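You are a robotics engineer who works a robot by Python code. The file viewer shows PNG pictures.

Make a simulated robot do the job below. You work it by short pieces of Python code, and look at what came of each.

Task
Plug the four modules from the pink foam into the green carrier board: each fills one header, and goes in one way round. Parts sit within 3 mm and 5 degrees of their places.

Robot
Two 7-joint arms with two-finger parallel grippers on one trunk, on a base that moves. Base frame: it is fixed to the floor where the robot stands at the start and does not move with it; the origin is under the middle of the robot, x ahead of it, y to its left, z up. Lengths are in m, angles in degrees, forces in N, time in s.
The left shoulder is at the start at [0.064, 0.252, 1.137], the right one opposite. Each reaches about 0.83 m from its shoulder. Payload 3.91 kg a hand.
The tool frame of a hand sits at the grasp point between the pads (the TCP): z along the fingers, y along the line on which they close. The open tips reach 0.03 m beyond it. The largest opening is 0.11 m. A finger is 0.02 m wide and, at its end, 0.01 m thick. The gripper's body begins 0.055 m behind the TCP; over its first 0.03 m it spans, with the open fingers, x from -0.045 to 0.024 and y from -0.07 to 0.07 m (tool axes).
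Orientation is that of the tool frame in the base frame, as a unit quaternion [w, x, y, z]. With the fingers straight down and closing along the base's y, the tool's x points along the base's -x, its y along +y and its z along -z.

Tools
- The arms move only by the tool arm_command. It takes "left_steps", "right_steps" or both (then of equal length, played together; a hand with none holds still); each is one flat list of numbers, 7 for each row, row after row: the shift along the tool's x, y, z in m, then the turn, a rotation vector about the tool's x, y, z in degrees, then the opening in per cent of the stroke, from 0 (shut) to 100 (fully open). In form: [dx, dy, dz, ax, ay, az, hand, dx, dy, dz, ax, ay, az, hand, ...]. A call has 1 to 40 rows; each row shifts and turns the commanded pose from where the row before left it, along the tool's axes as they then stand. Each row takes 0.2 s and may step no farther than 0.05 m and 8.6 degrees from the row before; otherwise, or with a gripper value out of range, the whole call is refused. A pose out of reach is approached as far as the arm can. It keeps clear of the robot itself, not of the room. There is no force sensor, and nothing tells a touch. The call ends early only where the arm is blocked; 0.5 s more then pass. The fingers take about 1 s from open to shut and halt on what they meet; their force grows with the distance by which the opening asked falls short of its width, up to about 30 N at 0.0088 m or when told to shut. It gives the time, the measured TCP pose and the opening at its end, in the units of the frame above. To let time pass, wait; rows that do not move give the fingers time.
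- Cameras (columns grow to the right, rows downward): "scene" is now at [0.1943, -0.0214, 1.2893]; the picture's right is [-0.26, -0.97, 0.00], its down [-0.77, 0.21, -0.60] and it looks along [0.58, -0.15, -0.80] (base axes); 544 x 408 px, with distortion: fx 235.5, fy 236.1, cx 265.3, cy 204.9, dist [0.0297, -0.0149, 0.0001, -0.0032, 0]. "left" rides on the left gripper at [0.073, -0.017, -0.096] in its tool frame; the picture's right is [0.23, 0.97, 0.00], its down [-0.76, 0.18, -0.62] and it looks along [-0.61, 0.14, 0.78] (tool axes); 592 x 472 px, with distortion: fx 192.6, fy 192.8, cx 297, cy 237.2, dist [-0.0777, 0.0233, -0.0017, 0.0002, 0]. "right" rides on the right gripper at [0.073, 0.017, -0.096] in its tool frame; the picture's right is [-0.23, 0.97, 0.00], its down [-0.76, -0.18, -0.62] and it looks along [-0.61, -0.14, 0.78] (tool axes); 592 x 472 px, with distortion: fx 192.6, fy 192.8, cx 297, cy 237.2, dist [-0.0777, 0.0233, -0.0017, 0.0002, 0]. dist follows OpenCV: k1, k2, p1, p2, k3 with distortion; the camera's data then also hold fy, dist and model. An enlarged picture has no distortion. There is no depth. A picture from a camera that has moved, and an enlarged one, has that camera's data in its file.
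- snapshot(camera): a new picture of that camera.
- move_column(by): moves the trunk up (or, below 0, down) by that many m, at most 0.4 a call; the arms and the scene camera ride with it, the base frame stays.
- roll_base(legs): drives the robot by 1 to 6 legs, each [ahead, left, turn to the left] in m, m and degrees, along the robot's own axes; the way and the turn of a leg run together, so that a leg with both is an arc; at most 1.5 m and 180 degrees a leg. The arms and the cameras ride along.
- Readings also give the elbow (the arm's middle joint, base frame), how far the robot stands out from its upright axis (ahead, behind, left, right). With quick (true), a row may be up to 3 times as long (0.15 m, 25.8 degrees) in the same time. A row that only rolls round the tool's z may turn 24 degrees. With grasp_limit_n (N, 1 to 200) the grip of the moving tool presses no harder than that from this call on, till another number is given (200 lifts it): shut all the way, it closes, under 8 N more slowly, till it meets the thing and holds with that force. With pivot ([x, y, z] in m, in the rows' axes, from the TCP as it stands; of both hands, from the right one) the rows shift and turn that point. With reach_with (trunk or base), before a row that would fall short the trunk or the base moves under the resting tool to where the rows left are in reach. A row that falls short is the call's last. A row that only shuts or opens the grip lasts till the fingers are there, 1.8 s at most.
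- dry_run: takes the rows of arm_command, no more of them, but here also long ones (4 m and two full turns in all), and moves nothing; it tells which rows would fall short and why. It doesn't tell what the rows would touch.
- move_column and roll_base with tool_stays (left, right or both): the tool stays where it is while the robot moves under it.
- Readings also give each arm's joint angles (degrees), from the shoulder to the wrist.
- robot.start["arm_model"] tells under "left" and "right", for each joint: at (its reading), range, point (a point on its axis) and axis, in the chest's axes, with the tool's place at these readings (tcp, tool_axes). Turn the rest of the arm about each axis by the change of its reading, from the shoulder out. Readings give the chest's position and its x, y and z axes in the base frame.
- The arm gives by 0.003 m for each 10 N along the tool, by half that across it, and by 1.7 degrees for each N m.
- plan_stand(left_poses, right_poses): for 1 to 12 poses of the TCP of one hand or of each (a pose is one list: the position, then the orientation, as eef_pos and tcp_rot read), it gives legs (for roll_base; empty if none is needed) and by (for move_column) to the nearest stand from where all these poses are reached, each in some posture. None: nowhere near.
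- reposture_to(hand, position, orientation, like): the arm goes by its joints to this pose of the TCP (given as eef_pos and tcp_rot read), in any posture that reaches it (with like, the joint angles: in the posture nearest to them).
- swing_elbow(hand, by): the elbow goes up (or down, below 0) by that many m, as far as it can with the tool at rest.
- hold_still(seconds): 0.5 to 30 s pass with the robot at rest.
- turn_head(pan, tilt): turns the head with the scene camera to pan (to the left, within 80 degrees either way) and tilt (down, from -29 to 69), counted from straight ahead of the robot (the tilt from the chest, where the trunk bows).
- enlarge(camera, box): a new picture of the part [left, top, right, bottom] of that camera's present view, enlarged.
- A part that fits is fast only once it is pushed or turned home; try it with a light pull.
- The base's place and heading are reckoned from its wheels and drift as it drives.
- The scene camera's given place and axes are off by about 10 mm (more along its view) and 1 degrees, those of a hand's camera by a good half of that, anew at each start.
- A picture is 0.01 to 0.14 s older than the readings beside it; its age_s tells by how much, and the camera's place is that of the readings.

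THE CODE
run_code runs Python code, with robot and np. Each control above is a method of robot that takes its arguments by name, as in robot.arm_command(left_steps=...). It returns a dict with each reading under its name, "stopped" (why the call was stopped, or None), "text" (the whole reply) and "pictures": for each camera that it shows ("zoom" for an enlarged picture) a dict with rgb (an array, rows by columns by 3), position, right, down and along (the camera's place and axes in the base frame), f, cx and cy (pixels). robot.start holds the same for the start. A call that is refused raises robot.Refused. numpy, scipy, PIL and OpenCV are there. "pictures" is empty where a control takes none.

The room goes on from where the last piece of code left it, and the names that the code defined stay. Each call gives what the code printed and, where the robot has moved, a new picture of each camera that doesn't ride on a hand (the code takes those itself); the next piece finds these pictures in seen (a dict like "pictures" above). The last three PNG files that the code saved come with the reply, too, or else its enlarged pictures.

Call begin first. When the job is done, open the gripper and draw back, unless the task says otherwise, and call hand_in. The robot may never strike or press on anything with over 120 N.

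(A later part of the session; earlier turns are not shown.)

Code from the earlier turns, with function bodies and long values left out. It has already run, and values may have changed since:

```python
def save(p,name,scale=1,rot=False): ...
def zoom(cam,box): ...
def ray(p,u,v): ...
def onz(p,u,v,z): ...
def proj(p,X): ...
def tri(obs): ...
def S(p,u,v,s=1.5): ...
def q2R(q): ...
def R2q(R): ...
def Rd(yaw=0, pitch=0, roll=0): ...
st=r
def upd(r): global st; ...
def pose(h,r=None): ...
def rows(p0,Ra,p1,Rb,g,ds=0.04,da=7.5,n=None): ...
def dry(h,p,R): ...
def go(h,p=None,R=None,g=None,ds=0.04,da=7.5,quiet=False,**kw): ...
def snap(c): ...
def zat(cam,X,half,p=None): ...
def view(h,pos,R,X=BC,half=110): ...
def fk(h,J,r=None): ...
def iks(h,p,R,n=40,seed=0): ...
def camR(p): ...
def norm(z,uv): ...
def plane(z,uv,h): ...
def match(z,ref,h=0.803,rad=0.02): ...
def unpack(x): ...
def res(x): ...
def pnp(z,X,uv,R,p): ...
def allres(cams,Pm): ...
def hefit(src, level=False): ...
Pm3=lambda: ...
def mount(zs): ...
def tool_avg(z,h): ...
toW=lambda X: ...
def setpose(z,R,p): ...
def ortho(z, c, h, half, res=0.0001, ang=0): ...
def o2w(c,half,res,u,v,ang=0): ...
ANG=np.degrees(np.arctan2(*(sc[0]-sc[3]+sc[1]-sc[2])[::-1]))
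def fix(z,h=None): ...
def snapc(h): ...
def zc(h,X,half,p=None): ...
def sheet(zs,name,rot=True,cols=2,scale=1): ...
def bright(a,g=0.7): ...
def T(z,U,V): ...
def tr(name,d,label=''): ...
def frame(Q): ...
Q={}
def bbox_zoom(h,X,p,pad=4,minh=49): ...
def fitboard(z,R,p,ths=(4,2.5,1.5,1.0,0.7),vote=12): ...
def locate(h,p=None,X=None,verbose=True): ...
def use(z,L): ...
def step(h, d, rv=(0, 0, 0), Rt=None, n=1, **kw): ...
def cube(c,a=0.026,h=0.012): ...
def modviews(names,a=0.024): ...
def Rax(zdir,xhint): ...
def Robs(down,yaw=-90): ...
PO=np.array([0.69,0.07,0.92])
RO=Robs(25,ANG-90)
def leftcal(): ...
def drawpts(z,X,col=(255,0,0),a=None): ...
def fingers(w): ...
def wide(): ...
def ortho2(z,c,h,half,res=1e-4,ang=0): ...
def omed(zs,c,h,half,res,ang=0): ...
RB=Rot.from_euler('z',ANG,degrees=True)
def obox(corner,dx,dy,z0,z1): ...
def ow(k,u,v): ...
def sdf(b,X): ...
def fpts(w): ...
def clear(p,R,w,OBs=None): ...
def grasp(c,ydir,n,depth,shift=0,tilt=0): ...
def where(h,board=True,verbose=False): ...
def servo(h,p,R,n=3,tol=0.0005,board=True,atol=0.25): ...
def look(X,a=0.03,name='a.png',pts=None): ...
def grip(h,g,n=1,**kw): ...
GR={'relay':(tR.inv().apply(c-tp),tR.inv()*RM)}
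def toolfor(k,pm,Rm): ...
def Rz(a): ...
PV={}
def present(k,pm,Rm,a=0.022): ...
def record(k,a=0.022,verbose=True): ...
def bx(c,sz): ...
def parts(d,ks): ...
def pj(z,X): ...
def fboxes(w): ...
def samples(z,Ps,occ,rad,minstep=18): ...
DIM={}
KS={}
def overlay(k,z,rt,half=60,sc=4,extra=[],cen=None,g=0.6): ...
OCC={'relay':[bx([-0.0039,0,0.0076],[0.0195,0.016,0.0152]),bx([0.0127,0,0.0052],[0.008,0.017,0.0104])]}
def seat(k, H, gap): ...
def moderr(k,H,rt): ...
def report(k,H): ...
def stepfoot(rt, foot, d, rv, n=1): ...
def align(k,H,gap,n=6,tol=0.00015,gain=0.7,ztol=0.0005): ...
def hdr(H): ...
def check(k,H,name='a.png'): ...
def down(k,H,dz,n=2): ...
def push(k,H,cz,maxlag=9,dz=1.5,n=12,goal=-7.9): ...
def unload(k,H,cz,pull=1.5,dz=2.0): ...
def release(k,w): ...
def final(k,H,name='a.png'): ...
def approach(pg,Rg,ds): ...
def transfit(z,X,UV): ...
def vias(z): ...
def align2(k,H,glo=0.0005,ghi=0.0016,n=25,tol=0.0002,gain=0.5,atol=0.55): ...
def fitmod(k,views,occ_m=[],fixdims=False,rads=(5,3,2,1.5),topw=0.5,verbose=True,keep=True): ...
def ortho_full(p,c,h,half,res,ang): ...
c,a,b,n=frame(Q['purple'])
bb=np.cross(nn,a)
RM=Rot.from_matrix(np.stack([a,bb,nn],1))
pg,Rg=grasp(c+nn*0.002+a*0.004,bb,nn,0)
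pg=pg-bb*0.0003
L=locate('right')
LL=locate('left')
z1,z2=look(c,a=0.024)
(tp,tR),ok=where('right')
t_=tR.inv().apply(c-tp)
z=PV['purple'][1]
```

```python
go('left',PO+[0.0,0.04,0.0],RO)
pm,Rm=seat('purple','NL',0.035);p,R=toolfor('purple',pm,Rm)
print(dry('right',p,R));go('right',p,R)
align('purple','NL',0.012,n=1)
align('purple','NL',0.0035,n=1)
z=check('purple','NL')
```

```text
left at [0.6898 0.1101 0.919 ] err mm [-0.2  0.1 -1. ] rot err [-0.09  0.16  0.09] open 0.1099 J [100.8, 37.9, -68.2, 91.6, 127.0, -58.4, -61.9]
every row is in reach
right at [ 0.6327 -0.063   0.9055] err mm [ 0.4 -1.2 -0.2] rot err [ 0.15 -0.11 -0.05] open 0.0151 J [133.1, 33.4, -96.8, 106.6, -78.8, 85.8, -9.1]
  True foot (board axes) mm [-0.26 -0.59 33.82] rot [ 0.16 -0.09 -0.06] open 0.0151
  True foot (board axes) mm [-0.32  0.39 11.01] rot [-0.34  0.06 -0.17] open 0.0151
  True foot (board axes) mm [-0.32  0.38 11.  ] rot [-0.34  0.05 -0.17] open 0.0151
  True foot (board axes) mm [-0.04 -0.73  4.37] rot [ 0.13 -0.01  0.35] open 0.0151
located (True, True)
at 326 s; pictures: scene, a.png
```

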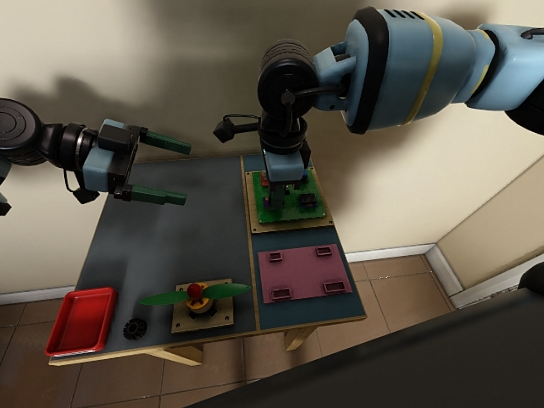

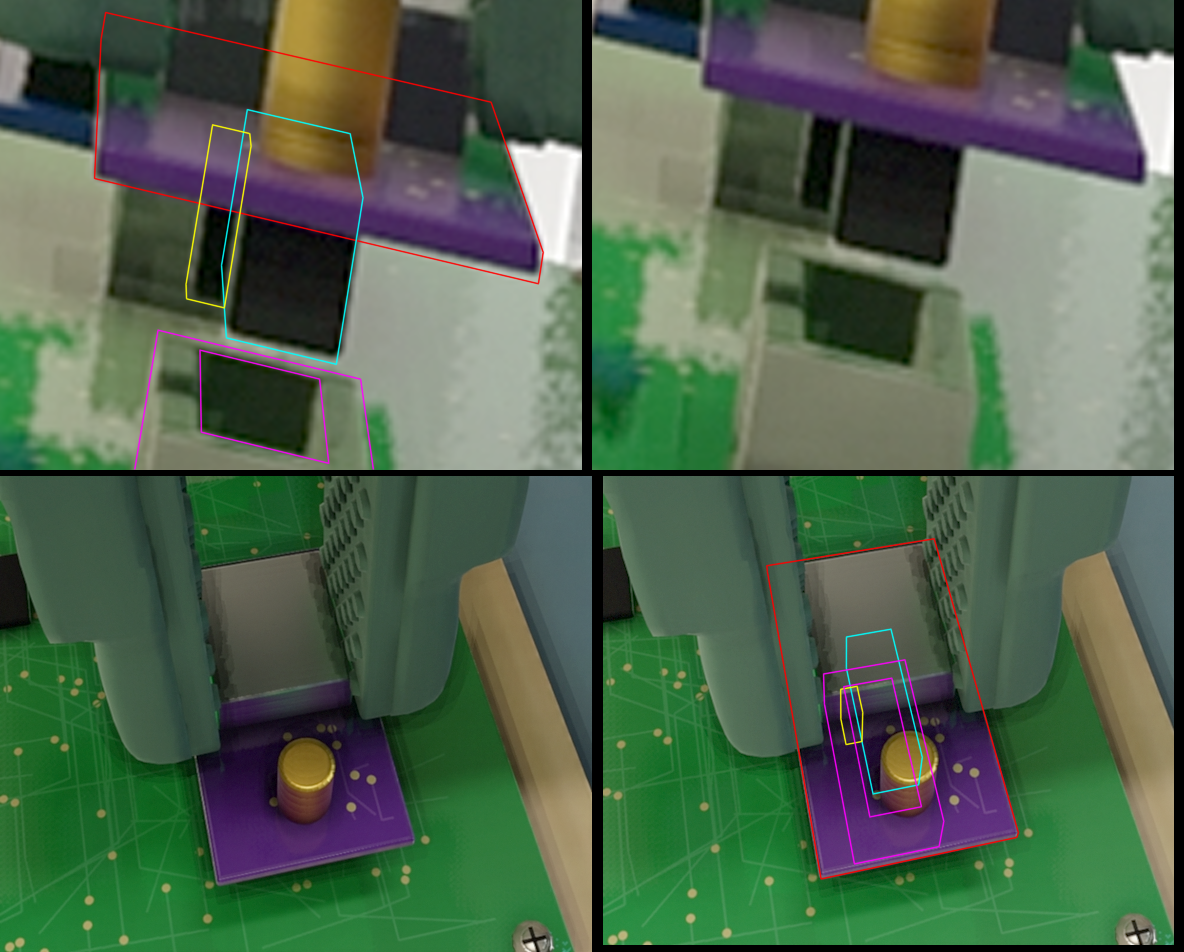

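```python
g=align2('purple','NL',gain=0.45,n=35,tol=0.00022);print(g)
if g:
    step('right',[0,0,-(g+2.5)/1000],n=2);cz=-2.5;report('purple','NL')
    z=check('purple','NL')
```

```text
True foot (board axes) mm [-0.04 -0.74  4.36] rot [ 0.12 -0.01  0.35] open 0.0151
  True foot (board axes) mm [-0.01 -0.59  4.49] rot [ 0.15 -0.02  0.33] open 0.0151
  True foot (board axes) mm [ 0.12 -0.61  3.21] rot [ 0.14 -0.03  0.33] open 0.0151
  True foot (board axes) mm [ 0.19 -0.61  1.99] rot [ 0.14 -0.02  0.32] open 0.0151
  True foot (board axes) mm [0.36 0.45 1.96] rot [ 0.13 -0.01  0.32] open 0.0151
  True foot (board axes) mm [0.42 0.44 0.87] rot [ 0.15 -0.01  0.31] open 0.0151
  True foot (board axes) mm [-0.68  0.71  0.75] rot [ 0.14 -0.03  0.34] open 0.0151
  True foot (board axes) mm [-0.61  0.63  0.79] rot [ 0.16 -0.02  0.33] open 0.0151
  True foot (board axes) mm [ 0.41 -0.59  0.86] rot [ 0.15 -0.02  0.33] open 0.0151
  True foot (board axes) mm [-0.44  0.4   0.73] rot [ 0.14 -0.02  0.3 ] open 0.0151
  True foot (board axes) mm [ 0.36 -0.46  0.86] rot [ 0.16 -0.01  0.34] open 0.0151
  True foot (board axes) mm [-0.58 -0.48  0.67] rot [ 0.13 -0.01  0.33] open 0.0151
  True foot (board axes) mm [-0.64 -0.47  0.7 ] rot [ 0.13 -0.01  0.33] open 0.0151
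  True foot (board axes) mm [0.66 0.4  0.76] rot [ 0.15 -0.01  0.31] open 0.0151
  True foot (board axes) mm [0.13 0.49 0.67] rot [ 0.14 -0.11  0.29] open 0.0151
  True foot (board axes) mm [0.14 0.49 0.66] rot [ 0.14 -0.14  0.3 ] open 0.0151
  True foot (board axes) mm [0.13 0.49 0.67] rot [ 0.16 -0.14  0.3 ] open 0.0151
  True foot (board axes) mm [0.13 0.49 0.66] rot [ 0.16 -0.14  0.31] open 0.0151
  True foot (board axes) mm [ 0.06 -0.39  0.69] rot [ 0.17 -0.07  0.34] open 0.0151
  True foot (board axes) mm [ 0.18 -0.57  0.67] rot [ 0.16 -0.04  0.31] open 0.0151
  True foot (board axes) mm [ 0.18 -0.57  0.65] rot [ 0.15 -0.06  0.32] open 0.0151
  True foot (board axes) mm [0.15 0.21 0.62] rot [ 0.1  -0.17  0.26] open 0.0151
0.6202030278052995
  True foot (board axes) mm [ 0.17  0.56 -0.57] rot [0.19 0.05 0.24] open 0.0151
located (True, True)
at 335 s; pictures: scene, a.png
```

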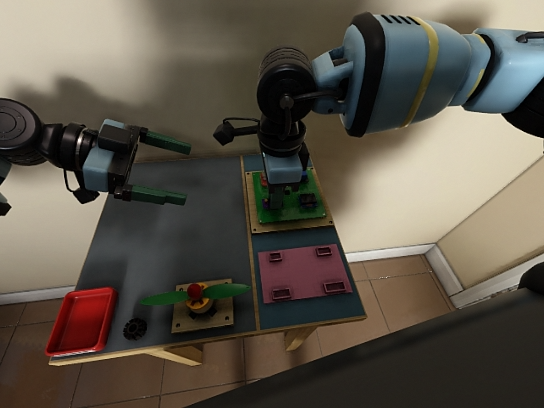

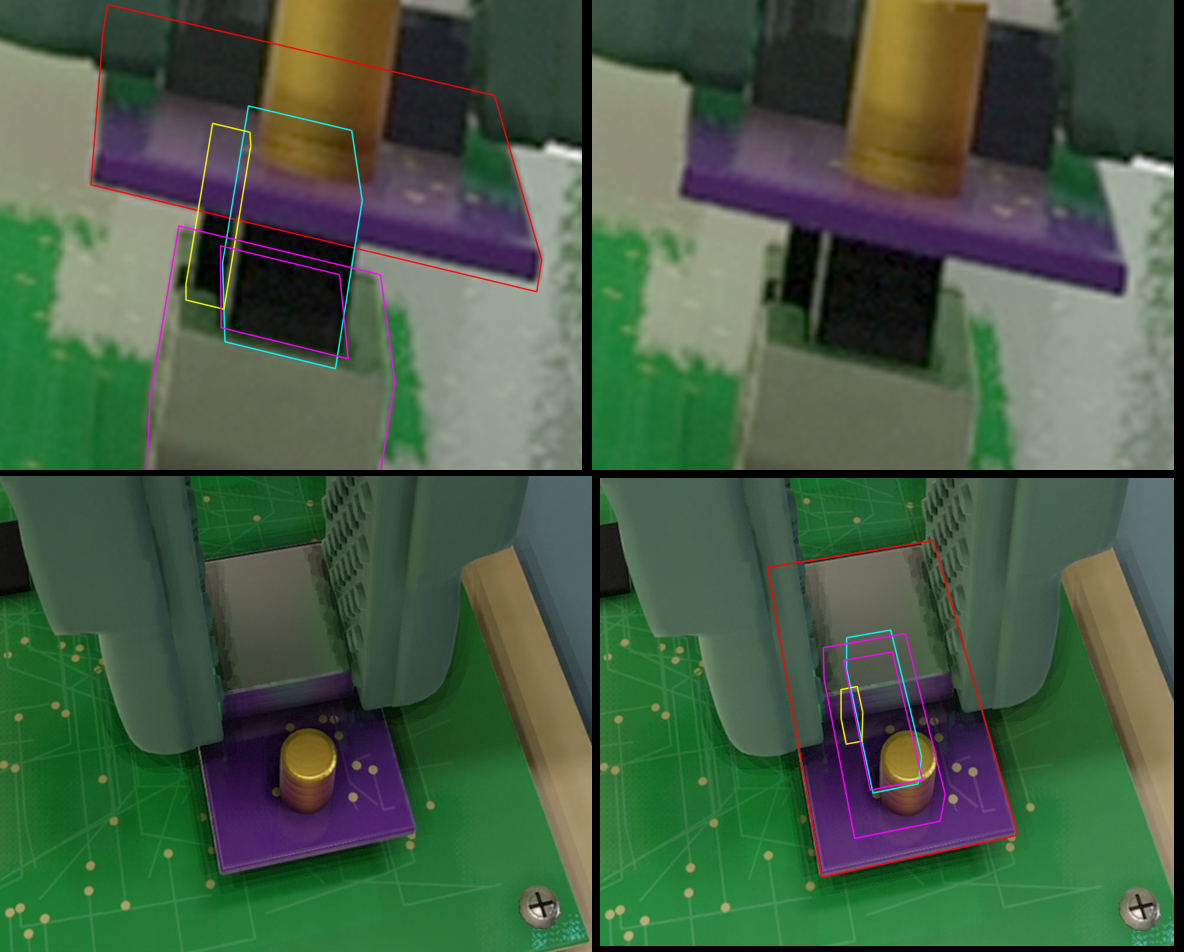

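```python
step('right',RB.apply([0,-0.0005,0]),n=1);report('purple','NL')
cz=push('purple','NL',cz,maxlag=6,goal=-7.3,n=3)
z=check('purple','NL')
```

```text
True foot (board axes) mm [ 0.17  0.51 -0.82] rot [0.18 0.07 0.22] open 0.0151
  True foot (board axes) mm [ 0.21  0.39 -1.55] rot [0.31 0.2  0.31] open 0.0151
   cmd -4.0 lag 2.45
  True foot (board axes) mm [ 0.22  0.28 -2.09] rot [ 0.36 -0.01  0.28] open 0.0151
   cmd -5.5 lag 3.41
  True foot (board axes) mm [ 0.21  0.33 -2.92] rot [ 0.28 -0.03  0.24] open 0.0151
   cmd -7.0 lag 4.08
located (True, True)
at 337 s; pictures: scene, a.png
```

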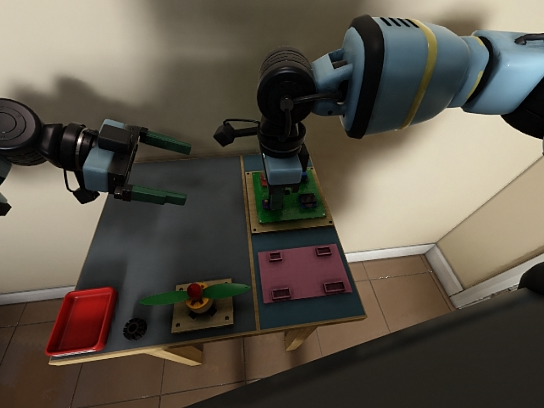

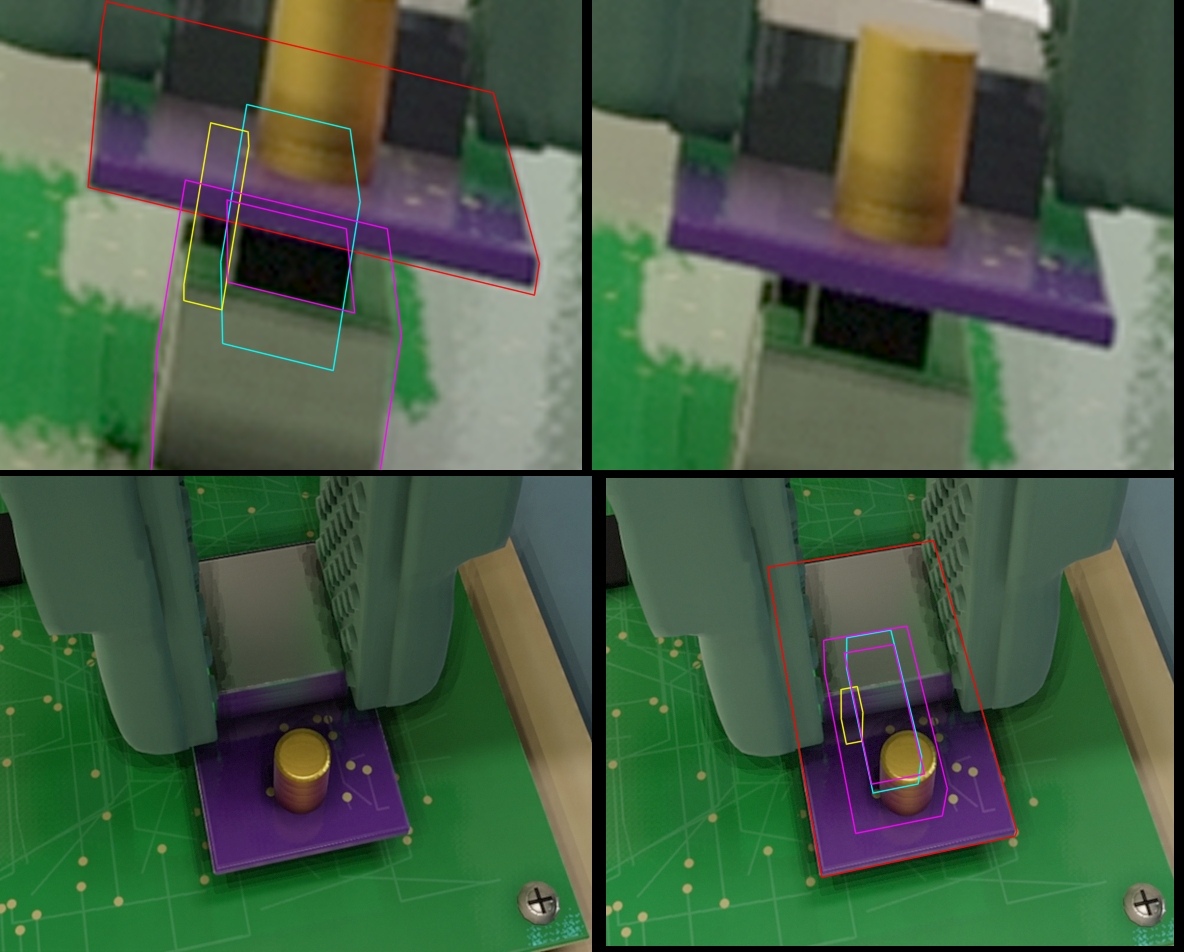

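```python
cz=push('purple','NL',cz,maxlag=11,goal=-7.3,n=10)
cz=push('purple','NL',cz,maxlag=9,goal=-8.5,n=3)
z=check('purple','NL','a.png')
cz=unload('purple','NL',cz,pull=2.0)
z=check('purple','NL','b.png')
```

```text
True foot (board axes) mm [ 0.21  0.34 -3.01] rot [ 0.24 -0.02  0.24] open 0.0151
   cmd -8.5 lag 5.49
  True foot (board axes) mm [ 0.21  0.37 -3.7 ] rot [ 0.24 -0.06  0.23] open 0.0151
   cmd -10.0 lag 6.3
  True foot (board axes) mm [ 0.21  0.37 -4.27] rot [ 0.3  -0.1   0.24] open 0.0151
   cmd -11.5 lag 7.23
  True foot (board axes) mm [ 0.19  0.35 -7.1 ] rot [ 0.29 -0.    0.23] open 0.0151
   cmd -13.0 lag 5.9
  True foot (board axes) mm [ 0.17  0.34 -7.85] rot [ 0.24 -0.02  0.22] open 0.0151
   cmd -14.5 lag 6.65
  True foot (board axes) mm [ 0.18  0.35 -8.01] rot [ 0.23 -0.07  0.21] open 0.0151
   cmd -16.0 lag 7.99
  True foot (board axes) mm [ 0.18  0.35 -8.07] rot [ 0.22 -0.14  0.21] open 0.0151
   cmd -17.5 lag 9.43
located (True, True)
  True foot (board axes) mm [ 0.18  0.35 -8.06] rot [ 0.22 -0.13  0.21] open 0.0151
  True foot (board axes) mm [ 0.18  0.36 -8.04] rot [ 0.2  -0.1   0.21] open 0.0151
   cmd -15.5 [0.2121, 0.061, 1.0682]
  True foot (board axes) mm [ 0.17  0.36 -8.06] rot [ 0.22 -0.07  0.21] open 0.0151
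   cmd -13.5 [0.2125, 0.0611, 1.0682]
  True foot (board axes) mm [ 0.15  0.38 -8.03] rot [ 0.3  -0.    0.23] open 0.0151
   cmd -11.5 [0.2142, 0.0598, 1.0642]
  True foot (board axes) mm [ 0.16  0.35 -8.06] rot [0.13 0.04 0.24] open 0.0151
   cmd -9.5 [0.2142, 0.0594, 1.0645]
  True foot (board axes) mm [ 0.14  0.34 -8.04] rot [0.09 0.1  0.23] open 0.0151
   cmd -7.5 [0.2145, 0.0594, 1.0645]
  True foot (board axes) mm [ 0.13  0.32 -7.98] rot [0.05 0.17 0.23] open 0.0151
   cmd -6.06 [0.2152, 0.061, 1.0644]
located (True, True)
at 344 s; pictures: scene, a.png, b.png
```

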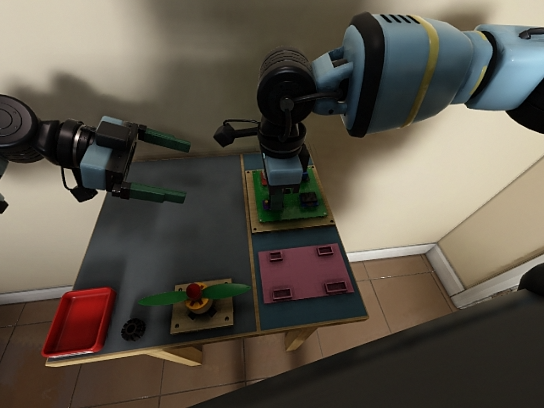

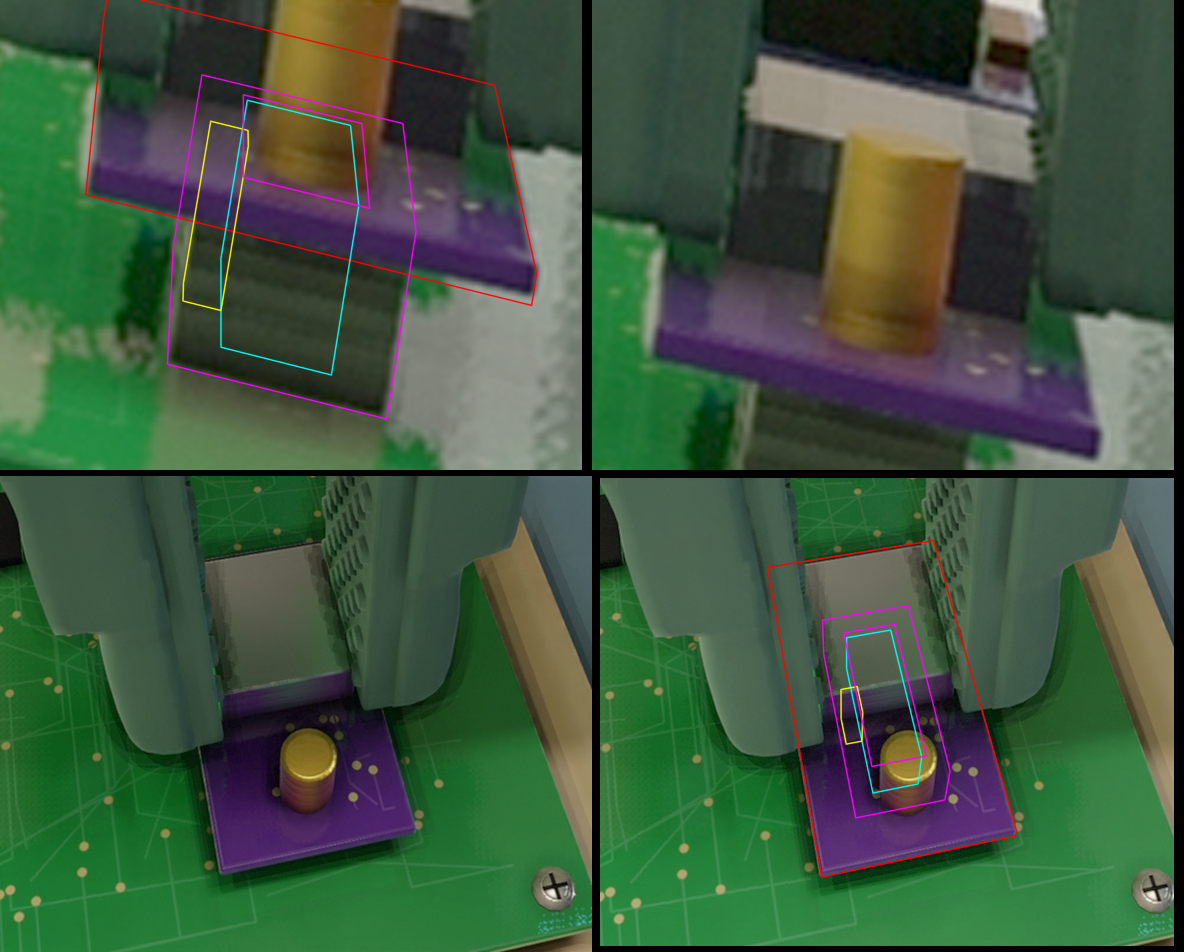

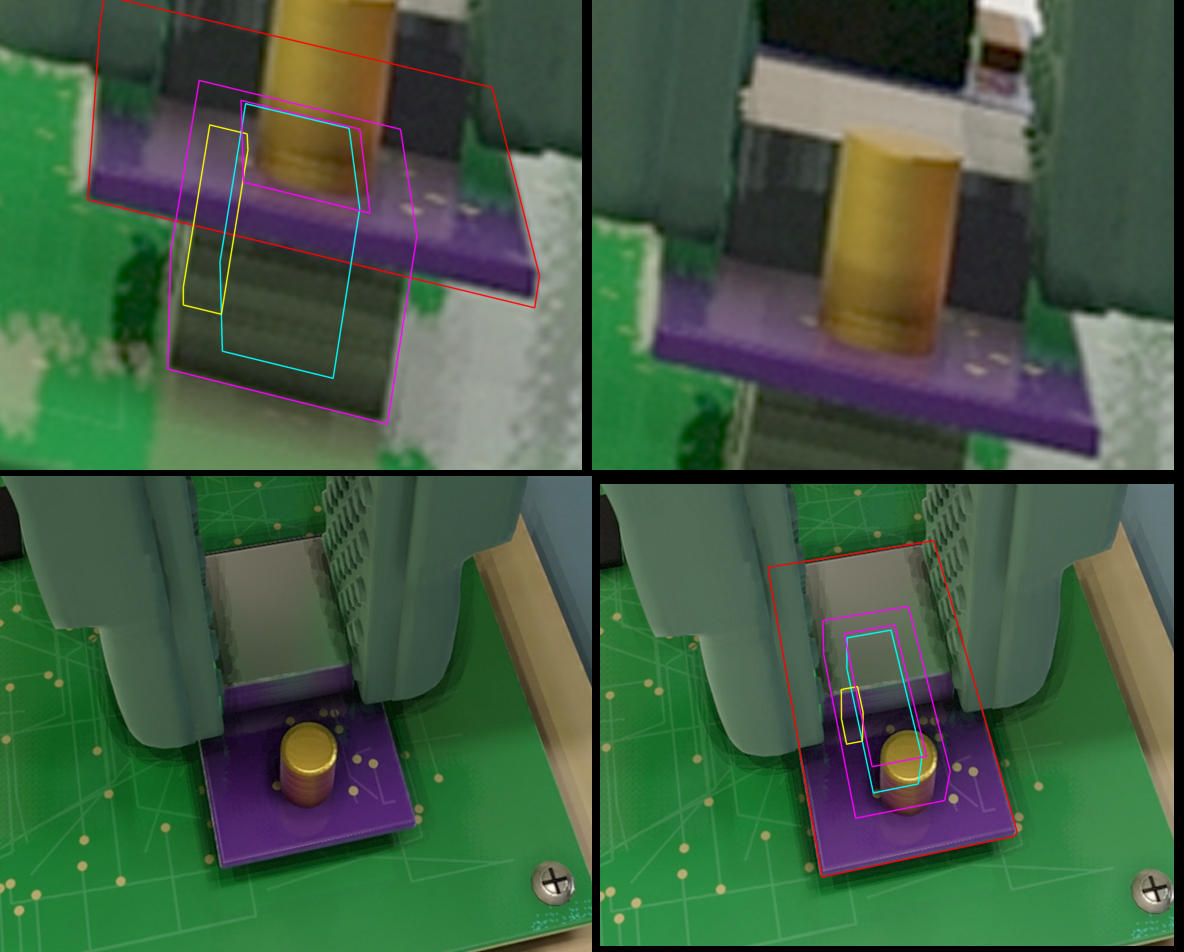

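```python
release('purple',25)
go('right',[0.63,-0.09,0.96],Rd(-45),g=100,quiet=True)
go('right',[0.66,-0.085,0.95],Rd(0),quiet=True)
upd(robot.hold_still(seconds=2))
PL=dict(relay='FR',blue='NR',red='FL',purple='NL')
pr=snapc('right');L=locate('right',pr);pl=snapc('left');LL=locate('left',pl)
X=np.vstack([seat(k,H,-0.0079)[0]+seat(k,H,0)[1].apply(parts(DIM[k],KS[k])[0][1::2]) for k,H in PL.items()])
z=use(fix(bbox_zoom('right',X,pr,12)),L);save(drawpts(z,X,(255,255,0)),'a.png',1.7,rot=True)
z=use(fix(bbox_zoom('left',X,pl,8)),LL);save(drawpts(z,X,(255,255,0)),'b.png',1.7,rot=True)
go('right',[0.52,-0.22,1.03],Rd(0))
go('left',PO+[-0.03,0.12,0.12],RO)
upd(robot.hold_still(seconds=2))
save(zoom('scene',[30,130,380,370]),'c.png',1.7)
```

```text
opening 0.0277 None
locate right n 134 e 0.044 shift mm [-0.06  0.31  1.04] deg [-0.04 -0.04  0.05]
locate left n 50 e 0.086 shift mm [-0.44  0.86 -0.3 ] deg [-0.06 -0.01  0.05]
right at [ 0.5173 -0.218   1.0285] err mm [-2.7  2.  -1.5] rot err [ 0.11 -0.23  0.34] open 0.1096 J [143.6, 64.6, -80.4, 129.1, -64.5, 105.6, -111.8]
left at [0.6596 0.1934 1.0386] err mm [-0.4  3.4 -1.4] rot err [0.08 0.11 0.02] open 0.1099 J [109.4, 49.8, -60.2, 98.9, 135.0, -68.6, -53.2]
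at 358 s; pictures: scene, a.png, b.png, c.png
```

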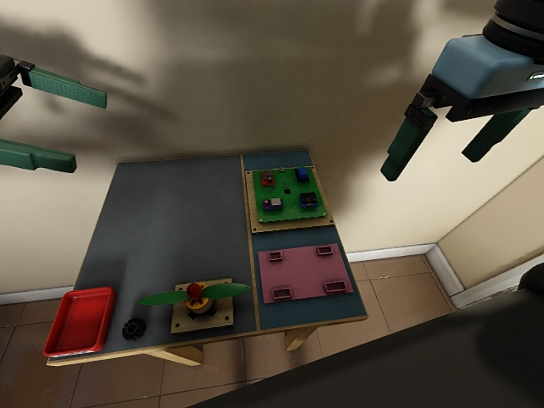

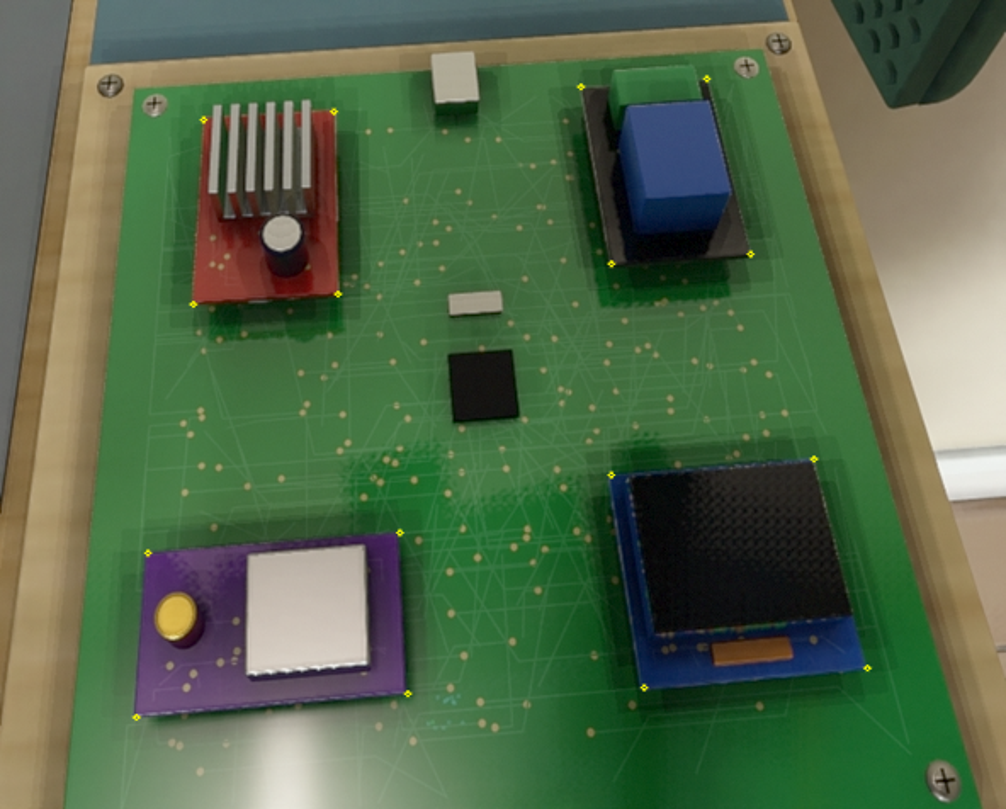

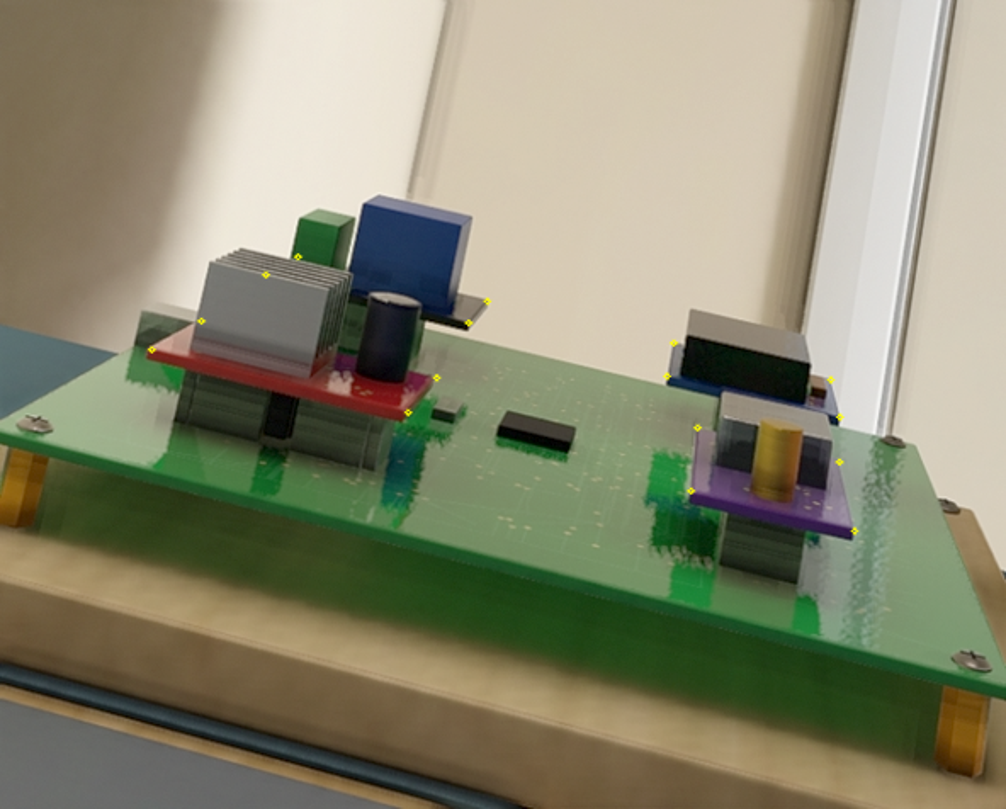

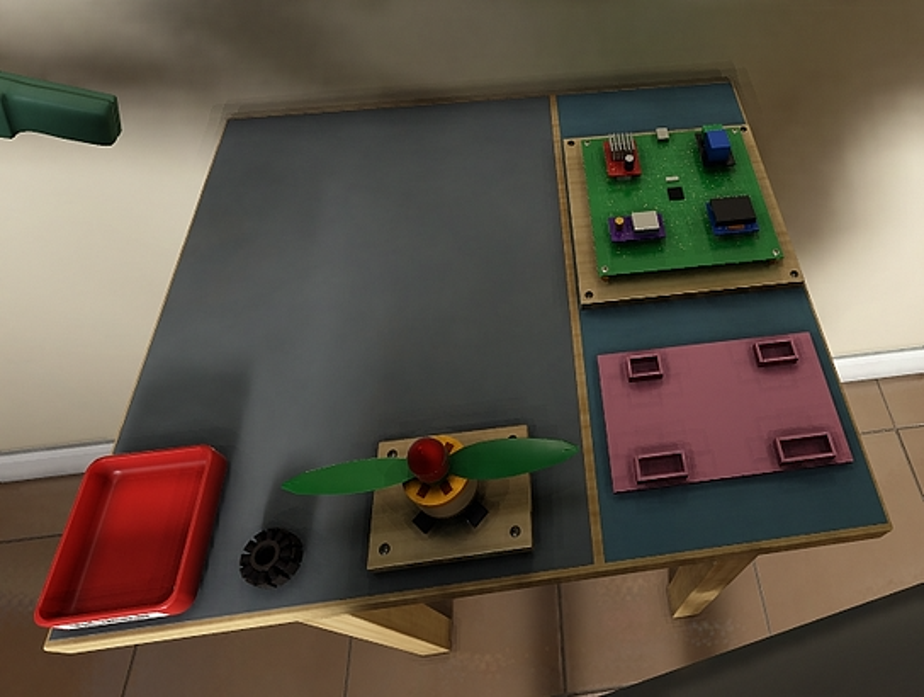

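Request:
hand_in()

```text
Handed in.
```

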